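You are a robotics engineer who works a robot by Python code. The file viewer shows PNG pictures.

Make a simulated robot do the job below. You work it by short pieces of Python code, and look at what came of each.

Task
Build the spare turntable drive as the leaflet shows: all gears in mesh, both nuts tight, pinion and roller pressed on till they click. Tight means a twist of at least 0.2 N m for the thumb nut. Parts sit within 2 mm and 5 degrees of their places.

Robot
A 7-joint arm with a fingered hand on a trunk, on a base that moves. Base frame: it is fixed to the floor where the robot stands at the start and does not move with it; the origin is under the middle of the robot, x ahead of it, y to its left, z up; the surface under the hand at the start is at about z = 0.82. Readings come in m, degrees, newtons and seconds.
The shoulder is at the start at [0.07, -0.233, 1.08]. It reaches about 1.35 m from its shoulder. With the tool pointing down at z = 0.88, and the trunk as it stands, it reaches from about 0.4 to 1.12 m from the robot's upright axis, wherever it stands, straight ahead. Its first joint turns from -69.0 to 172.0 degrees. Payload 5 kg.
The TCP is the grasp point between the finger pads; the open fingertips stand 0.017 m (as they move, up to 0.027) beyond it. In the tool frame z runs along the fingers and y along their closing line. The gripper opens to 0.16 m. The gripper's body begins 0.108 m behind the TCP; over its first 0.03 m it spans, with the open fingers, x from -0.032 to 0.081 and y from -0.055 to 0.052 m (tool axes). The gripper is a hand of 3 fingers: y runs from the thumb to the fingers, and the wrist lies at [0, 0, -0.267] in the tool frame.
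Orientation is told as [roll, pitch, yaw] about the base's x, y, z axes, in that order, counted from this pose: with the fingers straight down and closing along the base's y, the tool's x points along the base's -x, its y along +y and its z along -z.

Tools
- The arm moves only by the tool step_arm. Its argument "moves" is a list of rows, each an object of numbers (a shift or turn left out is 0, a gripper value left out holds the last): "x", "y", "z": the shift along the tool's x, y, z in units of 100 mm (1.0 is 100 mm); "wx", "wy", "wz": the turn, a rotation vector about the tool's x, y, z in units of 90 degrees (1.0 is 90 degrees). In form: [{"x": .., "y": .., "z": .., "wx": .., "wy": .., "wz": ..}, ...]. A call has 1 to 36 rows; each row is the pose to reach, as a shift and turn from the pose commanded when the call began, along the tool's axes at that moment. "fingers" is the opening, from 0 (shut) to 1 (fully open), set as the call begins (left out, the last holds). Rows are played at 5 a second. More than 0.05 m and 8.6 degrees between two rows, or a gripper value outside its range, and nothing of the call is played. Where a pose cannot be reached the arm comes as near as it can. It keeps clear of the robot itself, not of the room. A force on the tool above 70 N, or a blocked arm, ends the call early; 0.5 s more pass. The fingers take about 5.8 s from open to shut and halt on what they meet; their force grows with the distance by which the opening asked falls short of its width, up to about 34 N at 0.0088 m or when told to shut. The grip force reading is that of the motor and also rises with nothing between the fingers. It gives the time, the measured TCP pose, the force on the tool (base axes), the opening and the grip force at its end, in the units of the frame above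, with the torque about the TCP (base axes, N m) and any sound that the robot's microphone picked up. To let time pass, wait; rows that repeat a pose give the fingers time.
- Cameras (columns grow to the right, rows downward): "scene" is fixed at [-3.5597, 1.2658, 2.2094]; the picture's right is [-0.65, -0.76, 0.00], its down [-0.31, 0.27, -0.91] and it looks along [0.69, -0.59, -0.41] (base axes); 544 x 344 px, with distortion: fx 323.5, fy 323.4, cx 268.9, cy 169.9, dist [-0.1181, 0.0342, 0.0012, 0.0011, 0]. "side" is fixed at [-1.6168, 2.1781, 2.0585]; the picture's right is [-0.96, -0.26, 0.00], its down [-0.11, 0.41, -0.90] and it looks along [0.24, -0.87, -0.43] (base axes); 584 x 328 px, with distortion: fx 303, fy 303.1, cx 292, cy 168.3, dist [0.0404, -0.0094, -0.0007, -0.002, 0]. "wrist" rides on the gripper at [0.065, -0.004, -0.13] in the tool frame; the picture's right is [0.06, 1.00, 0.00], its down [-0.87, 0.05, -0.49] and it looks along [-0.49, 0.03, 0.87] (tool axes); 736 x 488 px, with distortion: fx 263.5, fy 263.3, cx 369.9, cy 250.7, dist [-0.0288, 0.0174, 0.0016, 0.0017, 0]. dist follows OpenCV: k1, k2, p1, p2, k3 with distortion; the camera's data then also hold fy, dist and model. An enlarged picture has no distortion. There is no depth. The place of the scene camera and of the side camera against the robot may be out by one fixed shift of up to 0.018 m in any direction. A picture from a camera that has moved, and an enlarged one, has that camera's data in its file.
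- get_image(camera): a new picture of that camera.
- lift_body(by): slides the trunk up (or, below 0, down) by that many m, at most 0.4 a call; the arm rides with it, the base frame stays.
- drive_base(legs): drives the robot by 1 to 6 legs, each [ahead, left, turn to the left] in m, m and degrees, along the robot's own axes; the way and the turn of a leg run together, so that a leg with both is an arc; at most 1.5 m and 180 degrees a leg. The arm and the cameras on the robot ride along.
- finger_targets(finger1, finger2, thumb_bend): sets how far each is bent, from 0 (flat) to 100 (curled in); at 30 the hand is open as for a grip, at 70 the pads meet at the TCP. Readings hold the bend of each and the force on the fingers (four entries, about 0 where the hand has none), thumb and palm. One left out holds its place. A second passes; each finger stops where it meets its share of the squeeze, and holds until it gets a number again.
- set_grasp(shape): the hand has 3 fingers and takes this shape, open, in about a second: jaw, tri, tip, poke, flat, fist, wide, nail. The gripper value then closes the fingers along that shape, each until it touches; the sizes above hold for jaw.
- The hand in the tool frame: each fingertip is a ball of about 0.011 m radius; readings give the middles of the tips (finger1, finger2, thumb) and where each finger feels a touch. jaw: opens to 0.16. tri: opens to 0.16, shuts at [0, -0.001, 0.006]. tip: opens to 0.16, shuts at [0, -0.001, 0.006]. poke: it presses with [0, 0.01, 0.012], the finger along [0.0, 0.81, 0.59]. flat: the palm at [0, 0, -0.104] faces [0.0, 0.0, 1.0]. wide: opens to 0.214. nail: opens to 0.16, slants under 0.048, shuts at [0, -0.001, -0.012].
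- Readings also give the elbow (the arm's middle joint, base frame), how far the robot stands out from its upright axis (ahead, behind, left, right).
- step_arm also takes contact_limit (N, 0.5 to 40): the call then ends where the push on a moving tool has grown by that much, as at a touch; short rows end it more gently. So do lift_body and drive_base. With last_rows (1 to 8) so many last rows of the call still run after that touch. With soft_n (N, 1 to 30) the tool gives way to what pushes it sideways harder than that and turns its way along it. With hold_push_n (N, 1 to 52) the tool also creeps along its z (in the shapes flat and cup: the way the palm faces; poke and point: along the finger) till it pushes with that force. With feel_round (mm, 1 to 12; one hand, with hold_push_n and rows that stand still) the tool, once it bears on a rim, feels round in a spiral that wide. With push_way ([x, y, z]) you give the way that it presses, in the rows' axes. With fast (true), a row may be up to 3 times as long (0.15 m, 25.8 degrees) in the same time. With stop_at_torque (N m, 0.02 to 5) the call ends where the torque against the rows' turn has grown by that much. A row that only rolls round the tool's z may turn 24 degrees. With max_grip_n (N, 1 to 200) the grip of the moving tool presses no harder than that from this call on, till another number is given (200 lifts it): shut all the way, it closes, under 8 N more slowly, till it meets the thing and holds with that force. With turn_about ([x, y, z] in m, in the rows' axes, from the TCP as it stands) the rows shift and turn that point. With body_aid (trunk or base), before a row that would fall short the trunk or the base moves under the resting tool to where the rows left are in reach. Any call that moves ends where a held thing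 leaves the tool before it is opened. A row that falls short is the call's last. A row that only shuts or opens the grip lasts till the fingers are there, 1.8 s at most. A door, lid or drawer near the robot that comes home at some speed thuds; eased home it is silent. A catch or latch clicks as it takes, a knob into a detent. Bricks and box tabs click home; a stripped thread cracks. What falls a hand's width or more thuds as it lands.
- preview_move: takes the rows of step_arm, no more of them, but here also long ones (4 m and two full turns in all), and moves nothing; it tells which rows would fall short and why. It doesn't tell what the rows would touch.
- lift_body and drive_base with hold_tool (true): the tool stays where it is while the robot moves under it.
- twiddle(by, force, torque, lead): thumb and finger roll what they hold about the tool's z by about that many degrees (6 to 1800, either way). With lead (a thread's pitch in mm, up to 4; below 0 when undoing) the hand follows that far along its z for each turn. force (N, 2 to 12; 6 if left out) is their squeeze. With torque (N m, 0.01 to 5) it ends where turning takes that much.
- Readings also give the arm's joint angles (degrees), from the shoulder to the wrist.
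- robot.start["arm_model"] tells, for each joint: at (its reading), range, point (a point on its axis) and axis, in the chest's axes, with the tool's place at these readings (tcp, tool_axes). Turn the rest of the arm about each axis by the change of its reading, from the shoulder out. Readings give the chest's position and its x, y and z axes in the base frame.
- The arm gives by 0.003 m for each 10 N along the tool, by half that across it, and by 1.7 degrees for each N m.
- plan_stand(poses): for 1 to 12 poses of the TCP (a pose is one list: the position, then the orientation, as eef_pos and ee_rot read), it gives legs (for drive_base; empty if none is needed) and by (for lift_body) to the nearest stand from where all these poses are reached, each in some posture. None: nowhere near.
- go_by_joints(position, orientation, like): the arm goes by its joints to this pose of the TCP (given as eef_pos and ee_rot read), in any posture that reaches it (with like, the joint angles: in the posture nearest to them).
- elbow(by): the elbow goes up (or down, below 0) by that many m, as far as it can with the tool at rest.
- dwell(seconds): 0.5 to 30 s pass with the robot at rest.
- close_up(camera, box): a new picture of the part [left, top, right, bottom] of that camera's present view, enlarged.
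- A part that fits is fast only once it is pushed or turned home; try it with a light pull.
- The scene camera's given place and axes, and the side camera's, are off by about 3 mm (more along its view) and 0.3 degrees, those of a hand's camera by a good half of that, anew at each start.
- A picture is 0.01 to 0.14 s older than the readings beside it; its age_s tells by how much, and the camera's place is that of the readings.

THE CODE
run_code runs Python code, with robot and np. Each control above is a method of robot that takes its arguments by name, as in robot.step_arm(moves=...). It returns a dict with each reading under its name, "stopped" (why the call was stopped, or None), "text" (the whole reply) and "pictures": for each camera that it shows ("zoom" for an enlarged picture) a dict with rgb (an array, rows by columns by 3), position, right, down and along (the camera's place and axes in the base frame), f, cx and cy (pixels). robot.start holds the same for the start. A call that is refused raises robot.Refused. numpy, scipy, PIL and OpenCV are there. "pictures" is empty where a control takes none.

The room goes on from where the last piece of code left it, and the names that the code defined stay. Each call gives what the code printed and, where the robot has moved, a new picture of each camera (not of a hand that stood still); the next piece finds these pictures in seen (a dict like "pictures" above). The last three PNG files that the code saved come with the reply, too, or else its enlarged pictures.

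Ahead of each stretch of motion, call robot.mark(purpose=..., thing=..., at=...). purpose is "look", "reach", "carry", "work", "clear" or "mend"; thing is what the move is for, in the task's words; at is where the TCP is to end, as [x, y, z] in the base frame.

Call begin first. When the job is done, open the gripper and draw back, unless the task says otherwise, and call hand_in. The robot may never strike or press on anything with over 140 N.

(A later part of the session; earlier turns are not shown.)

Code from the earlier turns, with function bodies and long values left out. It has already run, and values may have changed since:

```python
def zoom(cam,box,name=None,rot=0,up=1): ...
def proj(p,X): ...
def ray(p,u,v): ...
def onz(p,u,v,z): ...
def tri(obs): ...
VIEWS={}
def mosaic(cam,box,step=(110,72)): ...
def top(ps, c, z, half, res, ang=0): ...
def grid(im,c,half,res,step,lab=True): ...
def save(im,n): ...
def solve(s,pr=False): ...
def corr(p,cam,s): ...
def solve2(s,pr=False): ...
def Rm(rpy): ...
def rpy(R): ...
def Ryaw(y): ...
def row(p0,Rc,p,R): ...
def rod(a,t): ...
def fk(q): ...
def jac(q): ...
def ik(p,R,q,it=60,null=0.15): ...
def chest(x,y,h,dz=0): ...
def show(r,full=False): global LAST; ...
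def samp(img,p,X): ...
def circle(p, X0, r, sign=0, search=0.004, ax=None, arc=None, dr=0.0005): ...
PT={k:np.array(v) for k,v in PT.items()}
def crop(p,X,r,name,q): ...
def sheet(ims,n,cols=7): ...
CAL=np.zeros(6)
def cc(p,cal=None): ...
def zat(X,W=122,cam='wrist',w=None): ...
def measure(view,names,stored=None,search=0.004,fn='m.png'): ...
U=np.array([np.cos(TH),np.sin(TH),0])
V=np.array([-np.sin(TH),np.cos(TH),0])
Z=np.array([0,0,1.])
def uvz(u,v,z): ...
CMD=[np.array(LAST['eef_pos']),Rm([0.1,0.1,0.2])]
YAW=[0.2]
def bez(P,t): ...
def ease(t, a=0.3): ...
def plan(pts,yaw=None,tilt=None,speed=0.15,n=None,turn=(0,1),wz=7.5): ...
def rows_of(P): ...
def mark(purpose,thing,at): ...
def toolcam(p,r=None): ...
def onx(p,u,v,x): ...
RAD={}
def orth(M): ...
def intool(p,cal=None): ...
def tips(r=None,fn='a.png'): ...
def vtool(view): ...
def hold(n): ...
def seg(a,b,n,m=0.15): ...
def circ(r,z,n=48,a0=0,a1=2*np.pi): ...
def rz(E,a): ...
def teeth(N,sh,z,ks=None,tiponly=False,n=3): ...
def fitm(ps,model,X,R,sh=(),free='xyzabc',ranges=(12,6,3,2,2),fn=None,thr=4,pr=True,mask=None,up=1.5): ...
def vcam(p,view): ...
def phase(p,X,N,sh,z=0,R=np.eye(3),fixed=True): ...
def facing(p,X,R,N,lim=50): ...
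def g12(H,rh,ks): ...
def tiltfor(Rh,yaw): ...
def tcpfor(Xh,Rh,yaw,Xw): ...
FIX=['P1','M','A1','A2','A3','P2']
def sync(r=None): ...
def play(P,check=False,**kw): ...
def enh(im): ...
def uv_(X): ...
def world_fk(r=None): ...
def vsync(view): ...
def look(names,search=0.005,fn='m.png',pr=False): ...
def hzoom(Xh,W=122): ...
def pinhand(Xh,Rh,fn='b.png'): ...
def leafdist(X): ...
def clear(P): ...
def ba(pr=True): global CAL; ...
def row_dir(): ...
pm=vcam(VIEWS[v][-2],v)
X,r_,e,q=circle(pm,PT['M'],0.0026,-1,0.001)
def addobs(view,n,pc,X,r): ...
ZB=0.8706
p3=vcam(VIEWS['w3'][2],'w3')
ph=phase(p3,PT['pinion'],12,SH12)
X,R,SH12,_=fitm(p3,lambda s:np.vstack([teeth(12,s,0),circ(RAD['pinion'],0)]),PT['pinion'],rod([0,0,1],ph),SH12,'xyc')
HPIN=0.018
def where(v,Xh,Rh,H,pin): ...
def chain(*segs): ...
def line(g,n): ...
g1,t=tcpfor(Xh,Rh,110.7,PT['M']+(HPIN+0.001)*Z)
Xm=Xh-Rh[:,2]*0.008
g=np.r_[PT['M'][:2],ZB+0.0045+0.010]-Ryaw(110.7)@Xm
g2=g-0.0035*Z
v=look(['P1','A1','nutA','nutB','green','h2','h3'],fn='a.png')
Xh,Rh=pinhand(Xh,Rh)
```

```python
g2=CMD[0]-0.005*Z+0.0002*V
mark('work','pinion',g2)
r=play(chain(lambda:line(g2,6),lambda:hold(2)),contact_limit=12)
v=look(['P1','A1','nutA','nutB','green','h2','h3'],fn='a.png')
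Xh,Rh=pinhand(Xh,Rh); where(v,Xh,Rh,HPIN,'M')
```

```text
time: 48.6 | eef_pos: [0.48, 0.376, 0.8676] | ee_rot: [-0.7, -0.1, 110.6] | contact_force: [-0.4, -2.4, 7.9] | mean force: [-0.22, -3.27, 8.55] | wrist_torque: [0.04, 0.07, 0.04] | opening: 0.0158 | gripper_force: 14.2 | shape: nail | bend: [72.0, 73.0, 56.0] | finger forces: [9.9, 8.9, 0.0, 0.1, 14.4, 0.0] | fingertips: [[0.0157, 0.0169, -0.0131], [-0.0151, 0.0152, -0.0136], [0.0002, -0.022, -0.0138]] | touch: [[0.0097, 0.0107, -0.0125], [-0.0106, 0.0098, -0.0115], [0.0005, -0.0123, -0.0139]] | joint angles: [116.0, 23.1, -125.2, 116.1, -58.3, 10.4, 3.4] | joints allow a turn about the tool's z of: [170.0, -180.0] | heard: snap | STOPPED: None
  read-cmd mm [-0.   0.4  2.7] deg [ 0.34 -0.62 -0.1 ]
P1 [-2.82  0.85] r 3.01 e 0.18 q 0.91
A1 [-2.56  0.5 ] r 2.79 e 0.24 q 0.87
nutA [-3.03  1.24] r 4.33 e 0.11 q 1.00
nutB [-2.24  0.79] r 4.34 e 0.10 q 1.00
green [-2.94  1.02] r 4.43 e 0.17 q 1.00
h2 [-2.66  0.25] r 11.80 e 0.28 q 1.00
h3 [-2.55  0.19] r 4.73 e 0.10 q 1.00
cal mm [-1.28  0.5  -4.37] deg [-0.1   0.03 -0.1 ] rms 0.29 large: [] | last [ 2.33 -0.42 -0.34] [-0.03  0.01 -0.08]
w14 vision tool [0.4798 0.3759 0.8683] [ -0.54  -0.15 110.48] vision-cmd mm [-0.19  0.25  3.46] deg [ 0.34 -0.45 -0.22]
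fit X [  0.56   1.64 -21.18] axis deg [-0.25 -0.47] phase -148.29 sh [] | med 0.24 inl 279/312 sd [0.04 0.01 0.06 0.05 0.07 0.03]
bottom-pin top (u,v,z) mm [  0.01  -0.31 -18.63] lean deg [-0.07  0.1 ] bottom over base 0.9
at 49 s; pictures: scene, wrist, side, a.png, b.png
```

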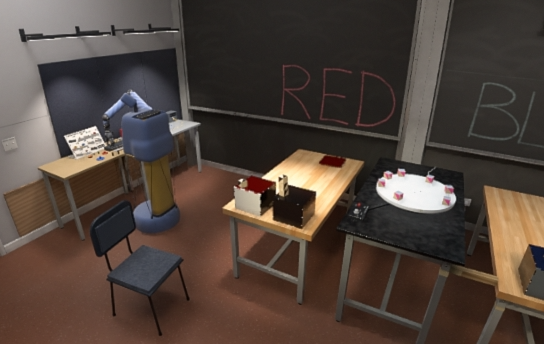

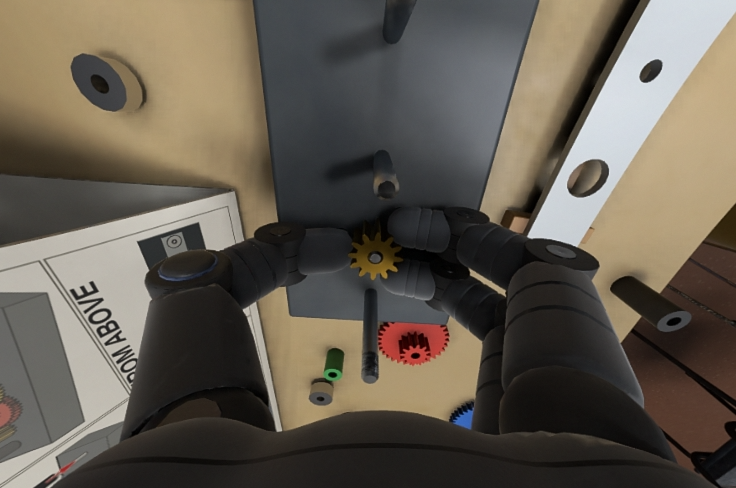

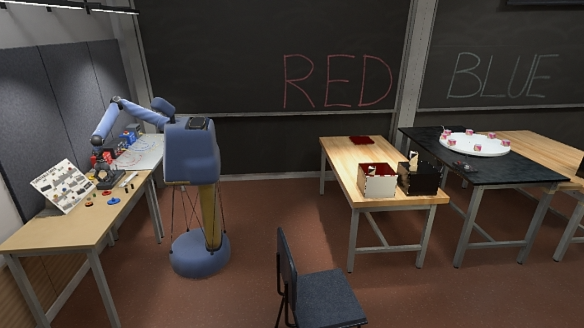

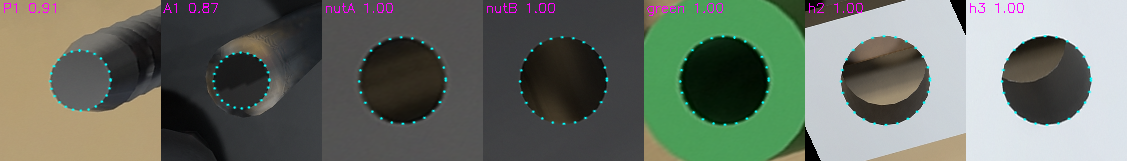

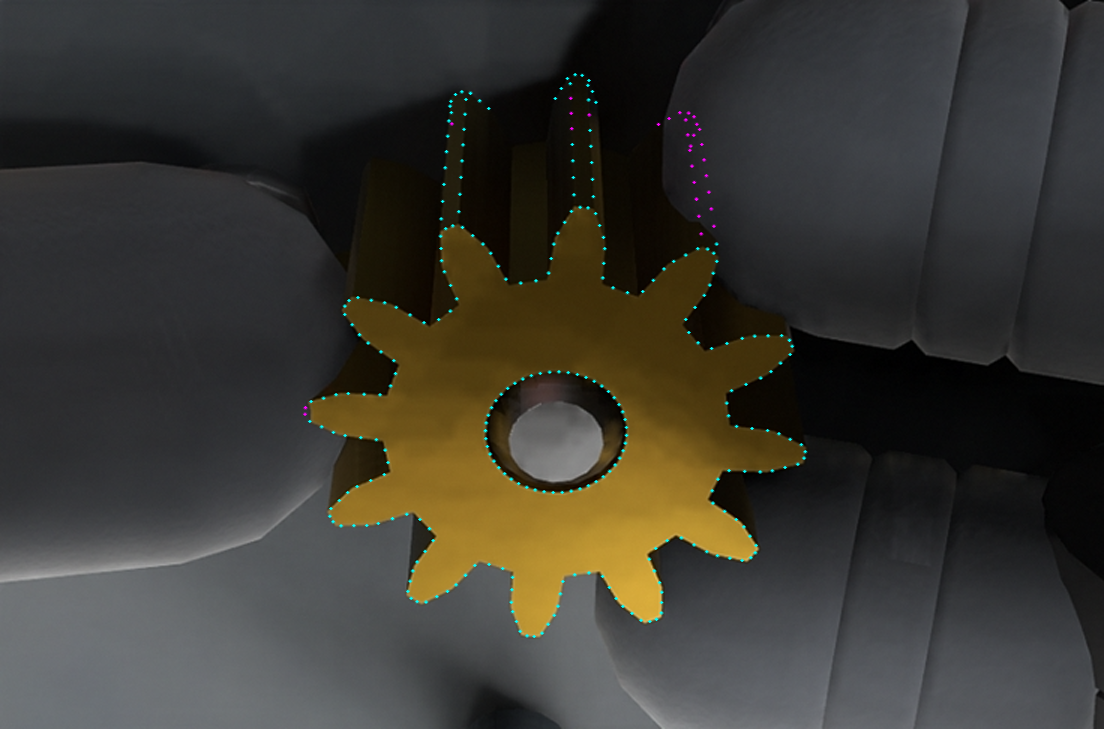

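```python
g2=CMD[0]+0.0055*Z
mark('work','pinion',g2)
r=play(chain(lambda:line(g2,4),lambda:hold(2)))
v=look(['P1','A1','nutA','nutB','green','h2','h3'],fn='m.png')
Xh,Rh=pinhand(Xh,Rh); where(v,Xh,Rh,HPIN,'M')
print(uv_(PT['white']),uv_(PT['yel']),uv_(PT['nutB']),uv_(PT['green']),uv_(PT['nutA']),uv_(PT['red']),uv_(PT['roller']),uv_(PT['P1']),uv_(PT['P2']))
w2=vcam(robot.start['pictures']['wrist'],'w2')
print('red box',uv_(onz(w2,84,231,0.82)),uv_(onz(w2,10,98,0.82)),uv_(onz(w2,88,187,0.82)),'table edge',uv_(onz(w2,165,248,0.82)))
```

```text
time: 49.9 | eef_pos: [0.4785, 0.3762, 0.8704] | ee_rot: [-0.7, -0.1, 110.6] | contact_force: [-1.5, -1.3, -1.9] | mean force: [-0.96, -1.39, -1.05] | wrist_torque: [0.03, -0.02, 0.04] | opening: 0.0147 | gripper_force: 13.8 | shape: nail | bend: [72.0, 72.0, 56.0] | finger forces: [8.6, 7.4, 0.0, 0.1, 11.5, 0.0] | fingertips: [[0.0147, 0.0165, -0.0127], [-0.0148, 0.0153, -0.0119], [0.0003, -0.0219, -0.0134]] | touch: [[0.0101, 0.0109, -0.0123], [-0.01, 0.0096, -0.0116], [0.0011, -0.0117, -0.0141]] | joint angles: [116.1, 23.2, -125.1, 116.2, -58.4, 10.5, 3.4] | joints allow a turn about the tool's z of: [170.0, -180.0] | STOPPED: None
  read-cmd mm [-1.5  0.6  0. ] deg [ 0.34 -0.62 -0.1 ]
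P1 [-0.85  1.14] r 3.01 e 0.26 q 0.94
A1 [-0.65  0.75] r 2.79 e 0.22 q 0.89
nutA [-0.84  1.22] r 4.32 e 0.15 q 1.00
nutB [-0.23  0.81] r 4.34 e 0.09 q 1.00
green [-0.8  1.1] r 4.42 e 0.10 q 1.00
h2 [-0.89  0.52] r 11.81 e 0.25 q 1.00
h3 [-0.83  0.41] r 4.74 e 0.11 q 1.00
cal mm [-1.28  0.5  -4.37] deg [-0.1   0.03 -0.1 ] rms 0.29 large: [] | last [ 0.55 -0.6  -0.37] [ 0.01  0.01 -0.03]
w15 vision tool [0.48   0.3758 0.8698] [ -0.52  -0.13 110.47] vision-cmd mm [-0.03  0.21 -0.55] deg [ 0.3  -0.44 -0.23]
fit X [  0.44   1.83 -19.71] axis deg [-0.22 -0.46] phase -148.32 sh [] | med 0.24 inl 275/312 sd [0.04 0.01 0.06 0.05 0.07 0.03]
bottom-pin top (u,v,z) mm [  0.01  -0.32 -18.62] lean deg [-0.06  0.09] bottom over base 0.92
[ 0.806  -0.083   0.8319] [0.777  0.0051 0.8459] [0.7346 0.1164 0.8359] [0.6077 0.3444 0.8439] [0.6223 0.3985 0.8359] [0.5339 0.3084 0.8459] [0.5847 0.4744 0.8339] [0.5791 0.2218 0.9302] [ 0.5809 -0.029   0.9306]
red box [ 0.8687 -0.1946  0.82  ] [ 0.7597 -0.192   0.82  ] [ 0.8242 -0.1706  0.82  ] table edge [ 0.8834 -0.1227  0.82  ]
at 50 s; pictures: scene, wrist, side, m.png, b.png
```

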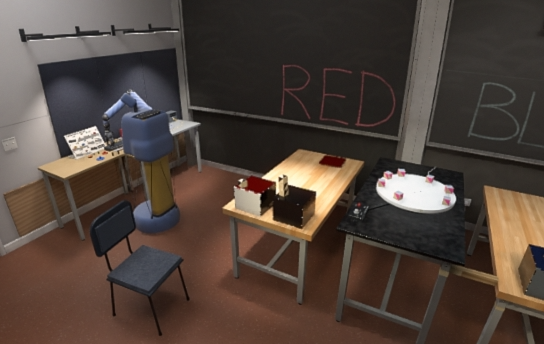

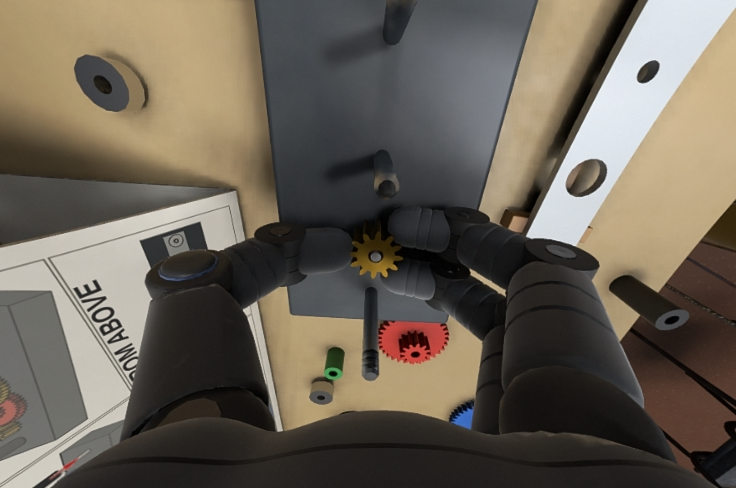

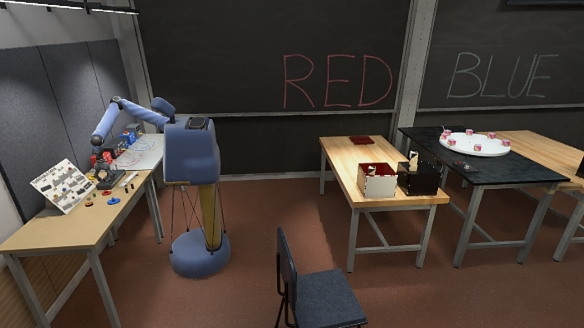

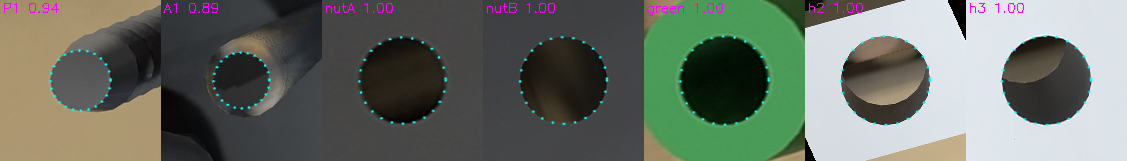

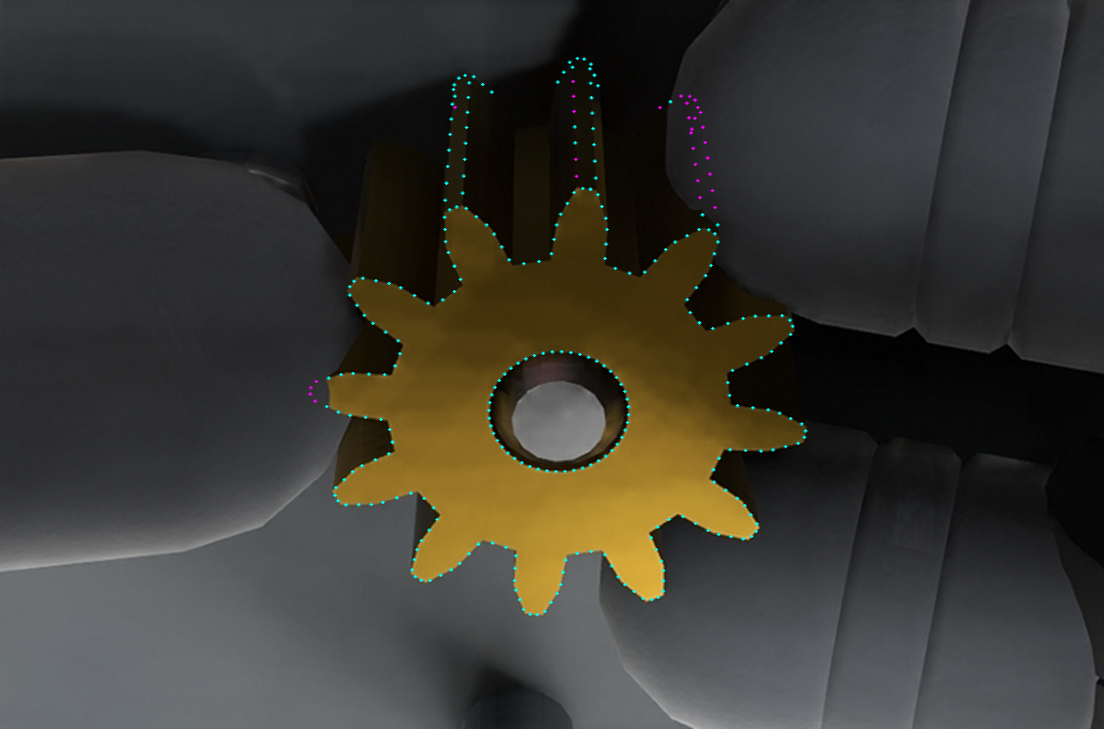

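```python
vsync(v); CMD[0]+=0.0005*Z
g=CMD[0]*[1,1,0]+0.945*Z
mark('clear','pinion',g)
r=play(chain(lambda:hold(2),lambda:plan([g],tilt=[0,0,0],n=6)),check=True,fingers=0.032/0.16)
def over(name,yaw,z,dy=0.003,dx=0.0): return PT[name]*[1,1,0]+z*Z-Ryaw(yaw)@[dx,dy,0]
g=over('white',62,0.85)
mark('reach','white spacer',g)
P=plan([CMD[0]+0.02*Z-0.08*V,g+0.12*Z-0.05*U,g],yaw=62,tilt=[0,0,0],n=17); print(clear(P))
r=play(P,check=True)
v=look(['yel','white','nutB','P2','A3','A2'],fn='a.png')
```

```text
vision-cmd mm [-0.03  0.21 -0.55] deg [ 0.3  -0.44 -0.23]
time: 52.7 | eef_pos: [0.4805, 0.375, 0.9453] | ee_rot: [0.1, 0.2, 110.6] | contact_force: [0.2, 0.6, 0.4] | wrist_torque: [0.01, 0.0, -0.01] | opening: 0.0327 | gripper_force: 0.0 | shape: nail | bend: [67.0, 67.0, 52.0] | finger forces: [0.1, 0.0, 0.0, 0.1, 0.0, 0.0] | fingertips: [[0.0146, 0.0273, -0.0125], [-0.0151, 0.0259, -0.0125], [0.0006, -0.0284, -0.013]] | joint angles: [121.6, 24.1, -122.5, 116.3, -61.4, 17.8, 3.1] | joints allow a turn about the tool's z of: [170.0, -180.0] | STOPPED: None
  read-cmd mm [ 0.5 -0.8  0.3] deg [-0.22  0.02  0.13]
0.096208861204479
time: 56.4 | eef_pos: [0.7866, 0.204, 0.8502] | ee_rot: [0.1, 0.3, 62.3] | contact_force: [0.1, -0.3, -0.4] | wrist_torque: [0.0, -0.03, 0.02] | opening: 0.0322 | gripper_force: 0.1 | shape: nail | bend: [67.0, 67.0, 52.0] | finger forces: [0.0, 0.0, 0.0, 0.0, 0.0, 0.1] | fingertips: [[0.0146, 0.0273, -0.0125], [-0.0151, 0.0259, -0.0125], [0.0006, -0.0284, -0.013]] | joint angles: [108.8, 37.7, -125.9, 84.4, -67.6, 16.8, 8.4] | joints allow a turn about the tool's z of: [170.0, -180.0] | STOPPED: None
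  read-cmd mm [-0.1  0.9  0.2] deg [-0.22  0.23  0.3 ]
yel [-0.82  2.82] r 5.53 e 0.44 q 0.23
white [-1.73  1.89] r 4.43 e 0.12 q 1.00
nutB [-4.9  -4.68] r 4.55 e 0.55 q 0.42
cal mm [-1.28  0.5  -4.37] deg [-0.1   0.03 -0.1 ] rms 0.29 large: [] | last [ 1.35 -1.27 -0.24] [-0.01 -0.01  0.  ]
w16 vision tool [0.7874 0.2041 0.8495] [ 0.26  0.28 62.19] vision-cmd mm [ 0.72  1.02 -0.54] deg [-0.12  0.35  0.18]
at 56 s; pictures: scene, wrist, side, a.png
```

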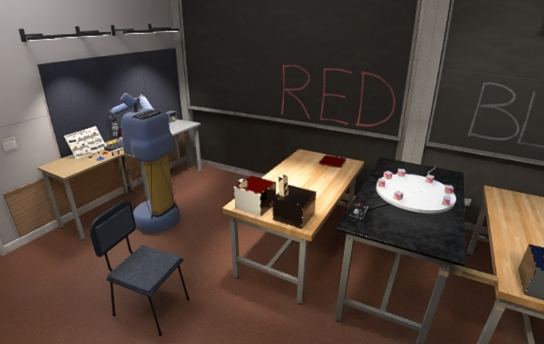

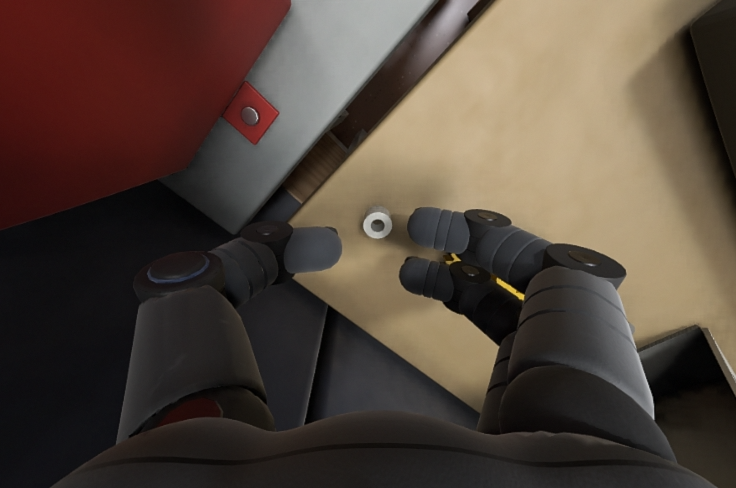

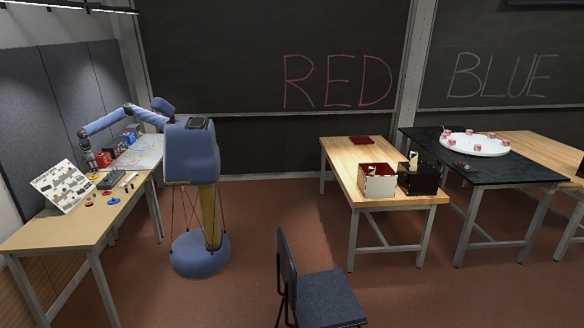

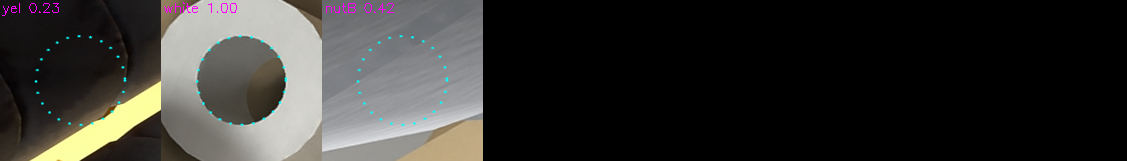

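```python
def cylm(p,X,R,ro,ri,H):
    d=R.T@(p['position']-X); a=np.arctan2(d[1],d[0]); b=np.arccos(min(0.99,ro/np.hypot(d[0],d[1])))
    E=[circ(ro,0,72),circ(ri,0,48),circ(ro,-H,36,a-b+.1,a+b-.1)]
    for s in(-1,1):
        q=np.array([ro*np.cos(a+s*b),ro*np.sin(a+s*b),0]); E.append(seg(q,q-H*Z,10,.1))
    return np.vstack(E)
DIM={}
for n,vw,i in[('white',v,1),('white','w2',1),('white','w7',1)]:
    pw=vcam(VIEWS[vw][i],vw)
    _,_,s,_=fitm(pw,lambda s:cylm(pw,PT[n],np.eye(3),*(s/1000)),PT[n],np.eye(3),[9,4.4,12],'xy',fn='a.png' if vw==v else None)
    DIM.setdefault(n,s/1000)
vsync(v)
g=over('white',62,0.8205)
mark('reach','white spacer',g)
r=play(plan([g+0.012*Z,g],yaw=62,tilt=[0,0,0],n=6),check=True,fingers=0.027/0.16)
r=play(hold(4),hold_push_n=3)
v=look(['white'])
zoom('wrist',[290,190,470,310],'b.png',0,1.5)
```

```text
fit X [783.54 204.89 832.29] axis deg [0. 0.] phase 0.0 sh [ 8.97  4.41 11.9 ] | med 0.24 inl 171/176 sd [0.01 0.01 0.01 0.01 0.06]
fit X [783.52 204.87 832.29] axis deg [0. 0.] phase 0.0 sh [ 8.99  4.42 11.96] | med 0.01 inl 164/176 sd [0.01 0.01 0.01 0.01 0.05]
fit X [783.53 204.89 832.29] axis deg [0. 0.] phase 0.0 sh [ 9.    4.43 12.04] | med 0.24 inl 168/176 sd [0.01 0.01 0.01 0.01 0.03]
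vision-cmd mm [ 0.72  1.02 -0.54] deg [-0.12  0.35  0.18]
time: 57.8 | eef_pos: [0.7846, 0.2022, 0.8212] | ee_rot: [-0.4, 0.0, 62.3] | contact_force: [-0.2, -0.2, -0.2] | wrist_torque: [0.0, -0.01, -0.02] | opening: 0.0259 | gripper_force: 0.0 | shape: nail | bend: [68.0, 69.0, 54.0] | finger forces: [0.0, 0.0, 0.1, 0.0, 0.1, 0.0] | fingertips: [[0.0144, 0.0231, -0.0115], [-0.0155, 0.0233, -0.0115], [-0.0002, -0.0243, -0.0126]] | joint angles: [106.7, 37.9, -125.8, 84.5, -66.0, 14.6, 8.8] | joints allow a turn about the tool's z of: [170.0, -190.0] | STOPPED: None
  read-cmd mm [-1.6 -1.3  0.7] deg [-0.19 -0.35  0.3 ]
time: 58.8 | eef_pos: [0.7846, 0.2029, 0.8187] | ee_rot: [-0.3, 0.0, 62.2] | contact_force: [-0.2, 0.6, 2.5] | mean force: [0.26, 0.34, 1.22] | wrist_torque: [0.02, 0.04, -0.01] | opening: 0.0264 | gripper_force: 0.0 | shape: nail | bend: [69.0, 69.0, 54.0] | finger forces: [2.0, 1.4, 0.1, 0.1, 0.0, 0.0] | fingertips: [[0.0151, 0.0239, -0.0117], [-0.0155, 0.0233, -0.0115], [-0.0002, -0.0243, -0.0126]] | touch: [[0.0154, 0.0193, -0.0004], [-0.0148, 0.0182, -0.0002], -] | joint angles: [106.5, 37.9, -125.7, 84.4, -65.9, 14.6, 8.7] | joints allow a turn about the tool's z of: [170.0, -190.0] | STOPPED: None
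  resync: planned end [0.7862 0.2035 0.8205]
white [-1.36  0.54] r 4.43 e 0.16 q 1.00
cal mm [-1.28  0.5  -4.37] deg [-0.1   0.03 -0.1 ] rms 0.28 large: [] | last [ 1.15 -0.35  0.03] [ 0.  0. -0.]
w17 vision tool [0.786  0.2039 0.8192] [-0.27 -0.   62.18] vision-cmd mm [1.44 1.04 0.51] deg [ 0.02  0.03 -0.02]
at 59 s; pictures: scene, wrist, side, a.png, m.png, b.png
```

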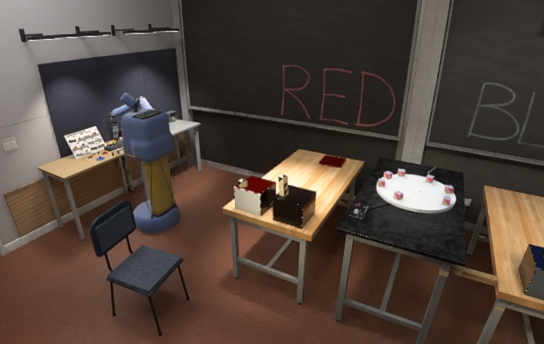

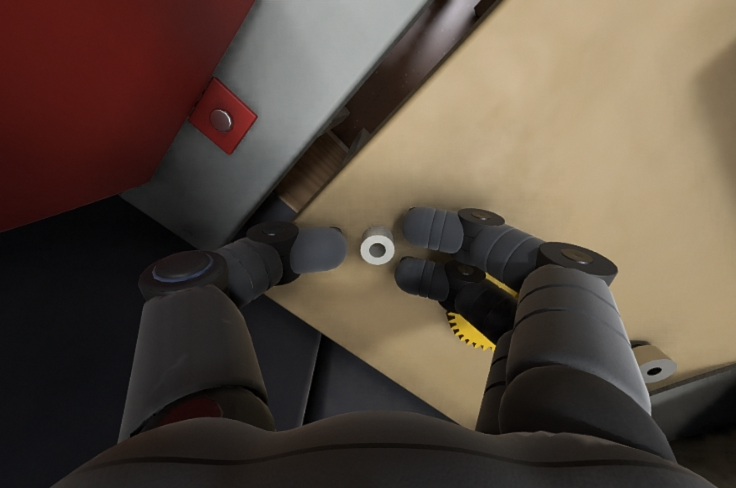

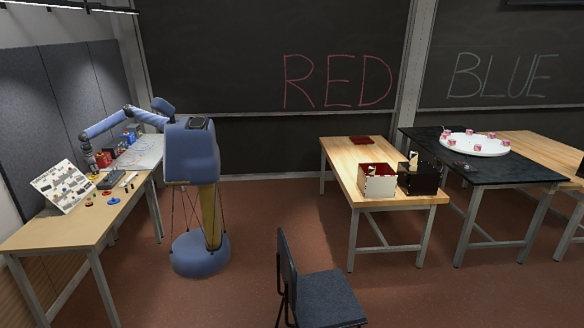

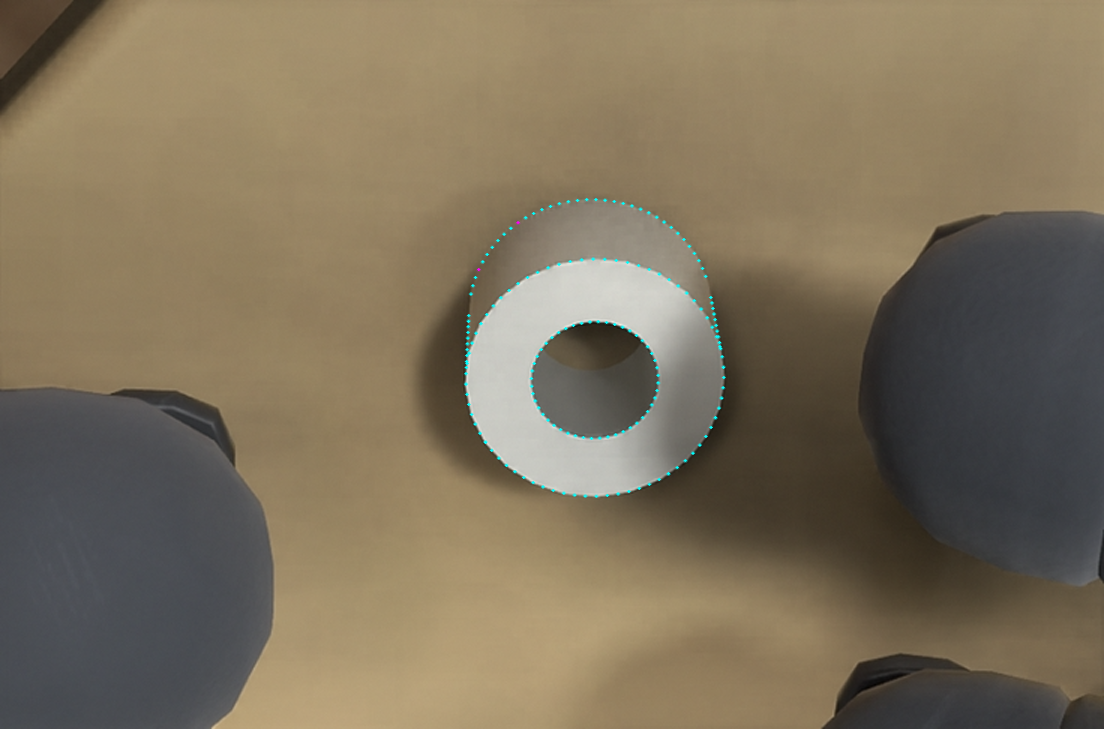

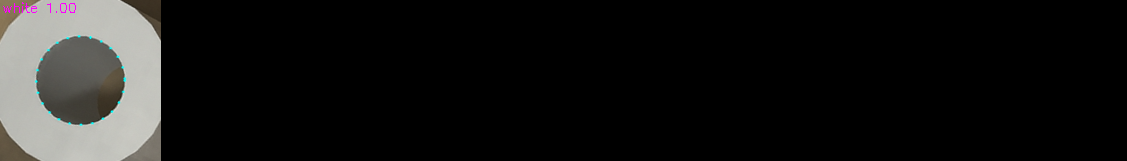

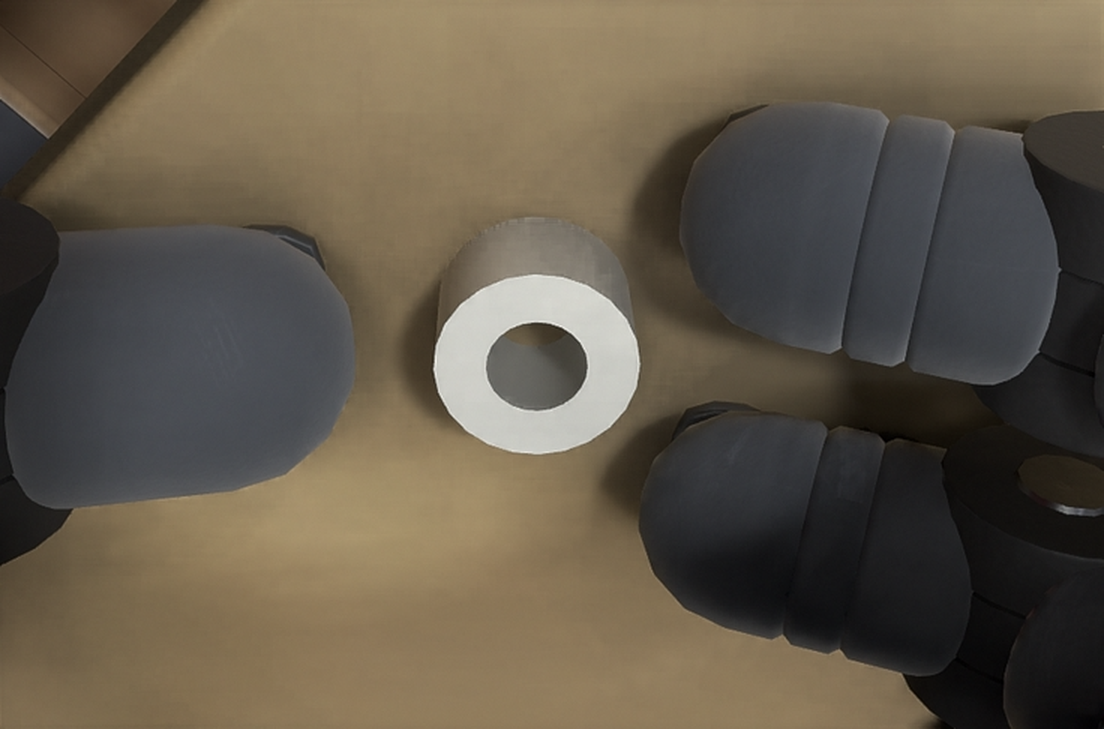

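```python
vsync(v)
def ttilt(yaw,ax=0,ay=0): return Ryaw(yaw)@np.radians([ax,ay,0])
mark('reach','white spacer',CMD[0])
r=play(chain(lambda:plan([CMD[0]],tilt=ttilt(62,-1.5),n=2),lambda:hold(4)),hold_push_n=3,fingers=0,max_grip_n=4)
def cylhand(Xh,Rh,dim,fn='b.png',sign=0):
    pt=hzoom(Xh+[0,0,dim[2]/3]); Xh,_,_,_=circle(pt,Xh,dim[1],sign)
    for rg in((14,10,6,3,2),(4,2,2)):
        X0,R0_=Xh,Rh; E=cylm(pt,X0,R0_,*dim)
        Xh,Rh=fitm(pt,lambda s:E,X0,R0_,free='xyzab',ranges=rg,fn=fn,thr=3,pr=len(rg)==3)[:2]
    return Xh,Rh
DIM['white']=np.array([9.0,4.42,12])/1000
tp,Rt=vtool(v); Xh,Rh=cylhand(Rt.T@(PT['white']-tp),Rm(r['ee_rot']).T,DIM['white'])
```

```text
vision-cmd mm [1.44 1.04 0.51] deg [ 0.02  0.03 -0.02]
time: 60.4 | eef_pos: [0.7857, 0.2036, 0.8186] | ee_rot: [1.7, 0.0, 62.1] | contact_force: [0.1, -0.3, 1.7] | mean force: [0.01, -0.04, 2.9] | wrist_torque: [-0.03, -0.03, -0.01] | opening: 0.007 | gripper_force: 3.7 | shape: nail | bend: [74.0, 74.0, 58.0] | finger forces: [2.2, 1.0, 0.0, 0.0, 2.7, 0.0] | fingertips: [[0.0149, 0.0117, -0.0122], [-0.0152, 0.0126, -0.0119], [0.0003, -0.0168, -0.0145]] | touch: [[0.01, 0.0091, -0.0086], [-0.0074, 0.0055, -0.0119], [-0.0013, -0.0088, -0.0114]] | joint angles: [106.0, 38.1, -125.3, 83.2, -66.0, 16.7, 7.9] | joints allow a turn about the tool's z of: [170.0, -180.0] | STOPPED: None
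  resync: planned end [0.786  0.2039 0.8192]
fit X [ -0.41   2.83 -13.62] axis deg [0.08 1.94] phase -117.91 sh [] | med 0.24 inl 118/176 sd [0.05 0.01 0.1  0.14 0.12]
at 60 s; pictures: scene, wrist, side, b.png
```

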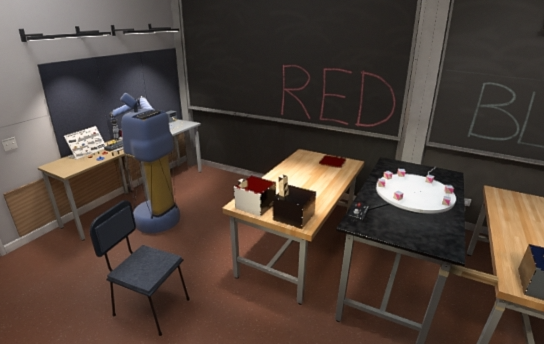

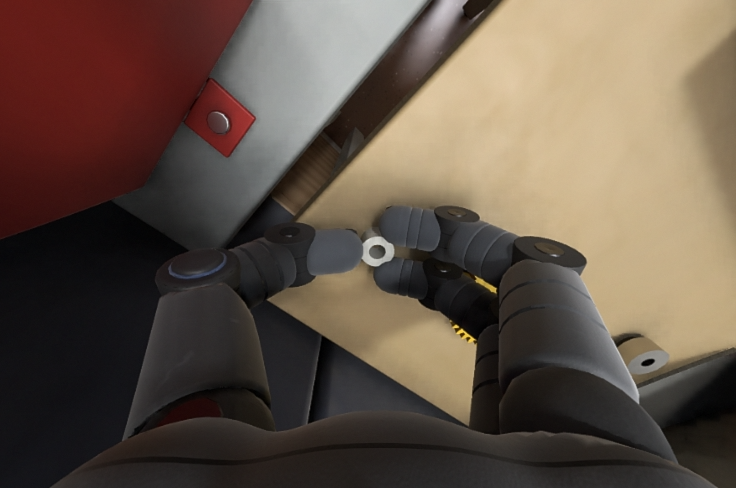

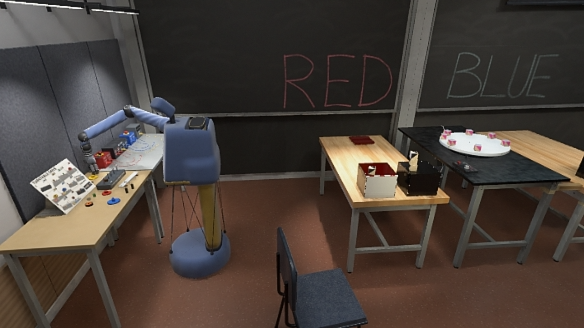

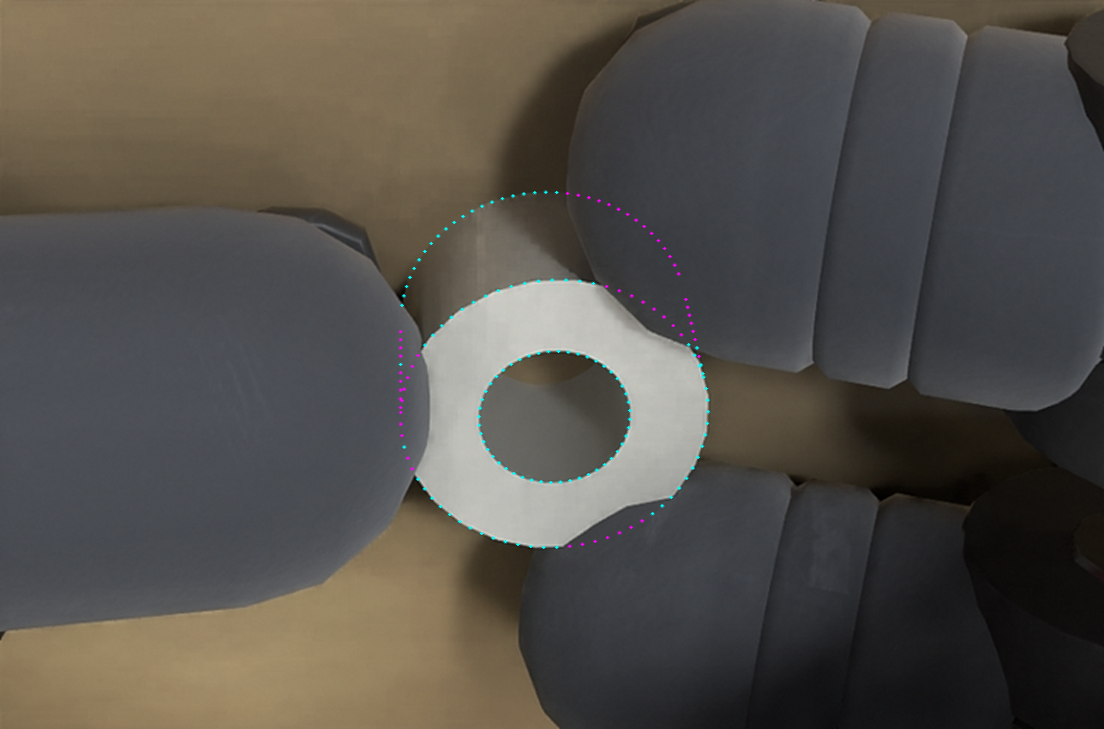

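```python
g=CMD[0]+0.007*Z
mark('carry','white spacer',g)
r=play(plan([g],n=5))
Xh,Rh=cylhand(Xh,Rh,DIM['white'])
```

```text
time: 61.6 | eef_pos: [0.7856, 0.2026, 0.8234] | ee_rot: [1.7, -0.1, 62.1] | contact_force: [-0.3, -0.9, 0.1] | wrist_torque: [0.0, 0.01, 0.02] | opening: 0.007 | gripper_force: 4.0 | shape: nail | bend: [74.0, 74.0, 58.0] | finger forces: [1.6, 1.1, 0.1, 0.0, 2.1, 0.0] | fingertips: [[0.0149, 0.0117, -0.0122], [-0.0152, 0.0126, -0.0119], [0.0003, -0.0168, -0.0145]] | touch: [[0.0068, 0.007, -0.0121], [-0.0071, 0.0059, -0.0124], [-0.002, -0.0062, -0.0129]] | joint angles: [106.4, 38.1, -125.1, 83.3, -66.4, 16.9, 7.8] | joints allow a turn about the tool's z of: [170.0, -180.0] | STOPPED: None
  read-cmd mm [-0.1 -1.  -2.2] deg [ 0.09 -0.05  0.  ]
fit X [ -0.43   2.81 -13.84] axis deg [0.48 2.21] phase -117.9 sh [] | med 0.23 inl 118/176 sd [0.05 0.01 0.09 0.14 0.12]
at 62 s; pictures: scene, wrist, side, b.png
```

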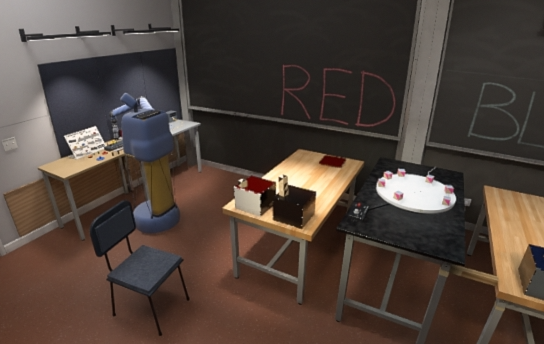

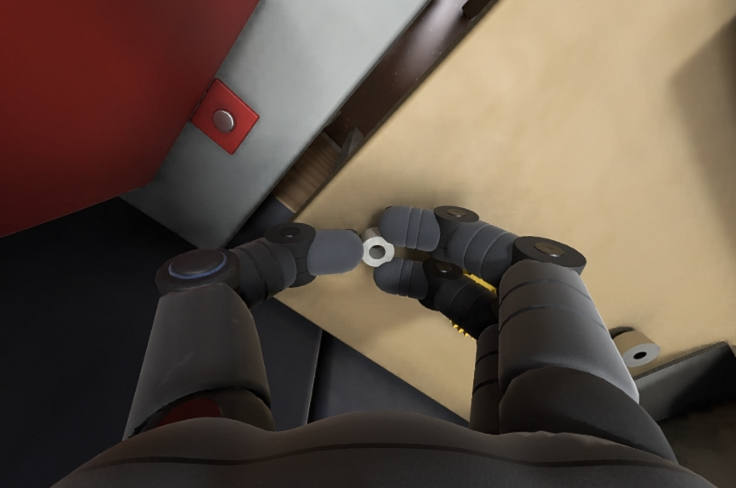

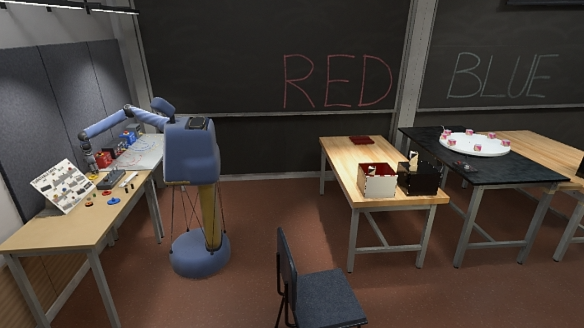

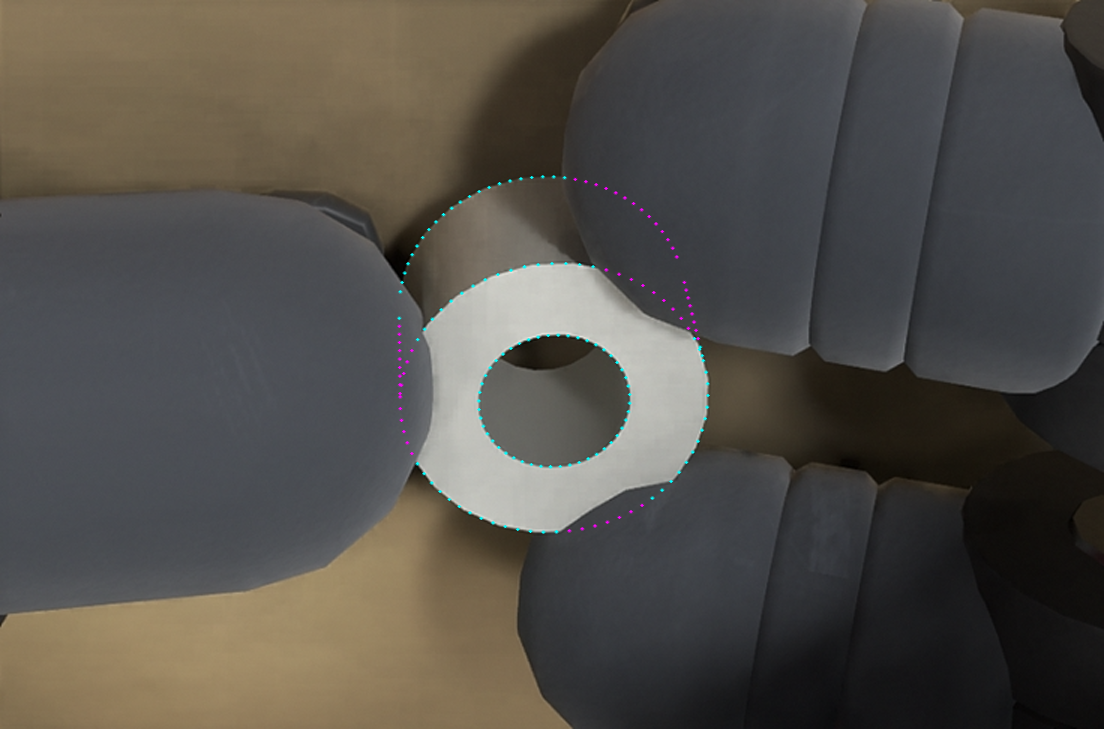

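```python
def hand_balls(op=0.02):
    B=[]; h=op/2
    for x,s,r in((.015,1,.0105),(-.015,1,.0105),(0,-1,.012)):
        K=np.array([[x,s*(h+.011),-.012,r],[x,s*(h+.035),-.022,r+.002],[x,s*(h*.7+.056),-.058,r+.005],[x,s*.035,-.10,r+.004]])
        for a,b in zip(K,K[1:]):
            for t in(0,.33,.66): B.append(a+(b-a)*t)
    B+=[[0,.018,-.135,.036],[0,-.02,-.135,.036],[.07,0,-.135,.018],[0,0,-.2,.035],[0,0,-.267,.05],[0,0,-.36,.075]]
    return np.array(B)
OBST={n:(PT[n].copy(),0.0043) for n in FIX}
OBST.update(M=(PT['M'].copy(),.014),yel=(PT['yel'].copy(),.014),yelD=(PT['yel']-.018*Z,.038),red=(PT['red'].copy(),.014),redD=(PT['red']-.018*Z,.034),nutA=(PT['nutA'].copy(),.013),nutB=(PT['nutB'].copy(),.013),green=(PT['green'].copy(),.009),roller=(PT['roller'].copy(),.025),
  blue=(np.array([.245,.57,.856]),.011),blueD=(np.array([.245,.57,.829]),.044),sl1=(np.array([.25,.424,.863]),.01),sl2=(np.array([.255,.353,.863]),.01))
def clear(P,op=0.03,skip=(),held=None,pr=True):
    B=hand_balls(op)
    if held is not None: B=np.vstack([B,held])
    PP=[]
    for a,b in zip([(CMD[0],CMD[1])]+list(P),P):
        for t in(.33,.66,1): PP.append((a[0]+(b[0]-a[0])*t,a[1]+(b[1]-a[1])*t))
    X=np.concatenate([p+B[:,:3]@R.T for p,R in PP]); rr=np.tile(B[:,3],len(PP)); out={}
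    for n,(T,r) in OBST.items():
        if n in skip: continue
        out[n]=(np.hypot(np.maximum(0,np.linalg.norm((X-T)[:,:2],axis=1)-r),np.maximum(0,X[:,2]-T[2]))-rr).min()
    W=np.c_[X@U,X@V,X[:,2]]
    for n,lo,hi in[('base',(.526,-.052,0),(.636,.246,ZB)),('wall',(.897,-2,0),(2,2,2)),('box',(.755,-.32,0),(.87,-.19,.96))]:
        if n not in skip: out[n]=(np.linalg.norm(W-np.clip(W,lo,hi),axis=1)-rr).min()
    s=np.clip((W[:,0]-0.68)*0.498+(W[:,2]-0.822)*0.867,0,0.30)
    out['leaf']=(np.linalg.norm(np.c_[W[:,0]-0.682-0.498*s,W[:,2]-0.821-0.867*s,W[:,1]-np.clip(W[:,1],0.1747,0.60)],axis=1)-rr-.003).min()
    o=sorted(out.items(),key=lambda a:a[1])[:4]
    if pr: print('clear mm',[(n,round(d*1000,1)) for n,d in o])
    return o[0][1]
H=DIM['white'][2]
g,t=tcpfor(Xh,Rh,110.7,PT['A2']+(H+0.006)*Z); c=CMD[0]
P=plan([c+0.07*Z,uvz(0.74,0.02,0.965),g+0.035*Z,g],yaw=110.7,tilt=t,n=22,turn=(0.15,0.9))
assert clear(P,0.008,skip=['A2'])>0.003
mark('carry','white spacer',g)
r=play(P,check=True)
v=look(['P1','A1','A3','P2','nutB','green','h2','h3','h4','h5','yel','nutA'],fn='a.png')
Xh,Rh=cylhand(Xh,Rh,DIM['white']); where(v,Xh,Rh,H,'A2')
```

```text
clear mm [('wall', np.float64(7.7)), ('yelD', np.float64(13.6)), ('yel', np.float64(23.9)), ('A1', np.float64(25.4))]
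time: 66.3 | eef_pos: [0.5118, 0.2871, 0.9245] | ee_rot: [2.0, 0.7, 110.6] | contact_force: [-1.2, 0.1, -0.1] | wrist_torque: [0.03, -0.04, -0.03] | opening: 0.007 | gripper_force: 3.9 | shape: nail | bend: [74.0, 74.0, 58.0] | finger forces: [1.5, 1.0, 0.0, 0.0, 2.1, 0.1] | fingertips: [[0.0149, 0.0117, -0.0122], [-0.0152, 0.0126, -0.0119], [0.0003, -0.0168, -0.0145]] | touch: [[0.0066, 0.0067, -0.0121], [-0.0072, 0.0061, -0.0118], [-0.0018, -0.0061, -0.0145]] | joint angles: [117.3, 34.8, -119.9, 118.1, -68.9, 15.0, -5.4] | joints allow a turn about the tool's z of: [180.0, -170.0] | STOPPED: None
  read-cmd mm [-1.7 -0.9 -2. ] deg [-0.13 -0.28 -0.11]
P1 [-1.5  -0.17] r 2.98 e 0.19 q 0.84
A1 [-1.48 -0.15] r 2.79 e 0.17 q 1.00
A3 [-1.75  0.32] r 2.79 e 0.14 q 1.00
nutB [-2.07 -0.07] r 4.31 e 0.10 q 1.00
green [-1.86  0.15] r 4.41 e 0.13 q 1.00
h2 [ 1.25 -1.25] r 11.50 e 9.00 q 0.00
h3 [-1.6   0.07] r 4.71 e 0.10 q 1.00
h4 [-1.62  0.1 ] r 4.70 e 0.10 q 1.00
h5 [-1.57  0.18] r 4.71 e 0.09 q 1.00
yel [-2.63  0.49] r 4.20 e 0.08 q 1.00
nutA [-1.88  0.3 ] r 4.30 e 0.11 q 1.00
cal mm [-1.28  0.5  -4.37] deg [-0.1   0.03 -0.1 ] rms 0.38 large: [(('w18', 'yel'), np.float64(3.8))] | last [ 1.57 -0.22  0.47] [-0.03 -0.09 -0.02]
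w18 vision tool [0.5136 0.2878 0.9253] [  2.06   0.73 110.47] vision-cmd mm [ 0.05 -0.16 -1.14] deg [-0.18 -0.23 -0.24]
fit X [ -0.46   2.81 -13.83] axis deg [0.54 2.11] phase -117.9 sh [] | med 0.21 inl 117/176 sd [0.05 0.01 0.09 0.14 0.12]
bottom-pin top (u,v,z) mm [ 0.01 -0.06  4.88] lean deg [-0.05  0.19] bottom over base 56.66
at 66 s; pictures: scene, wrist, side, a.png, b.png
```

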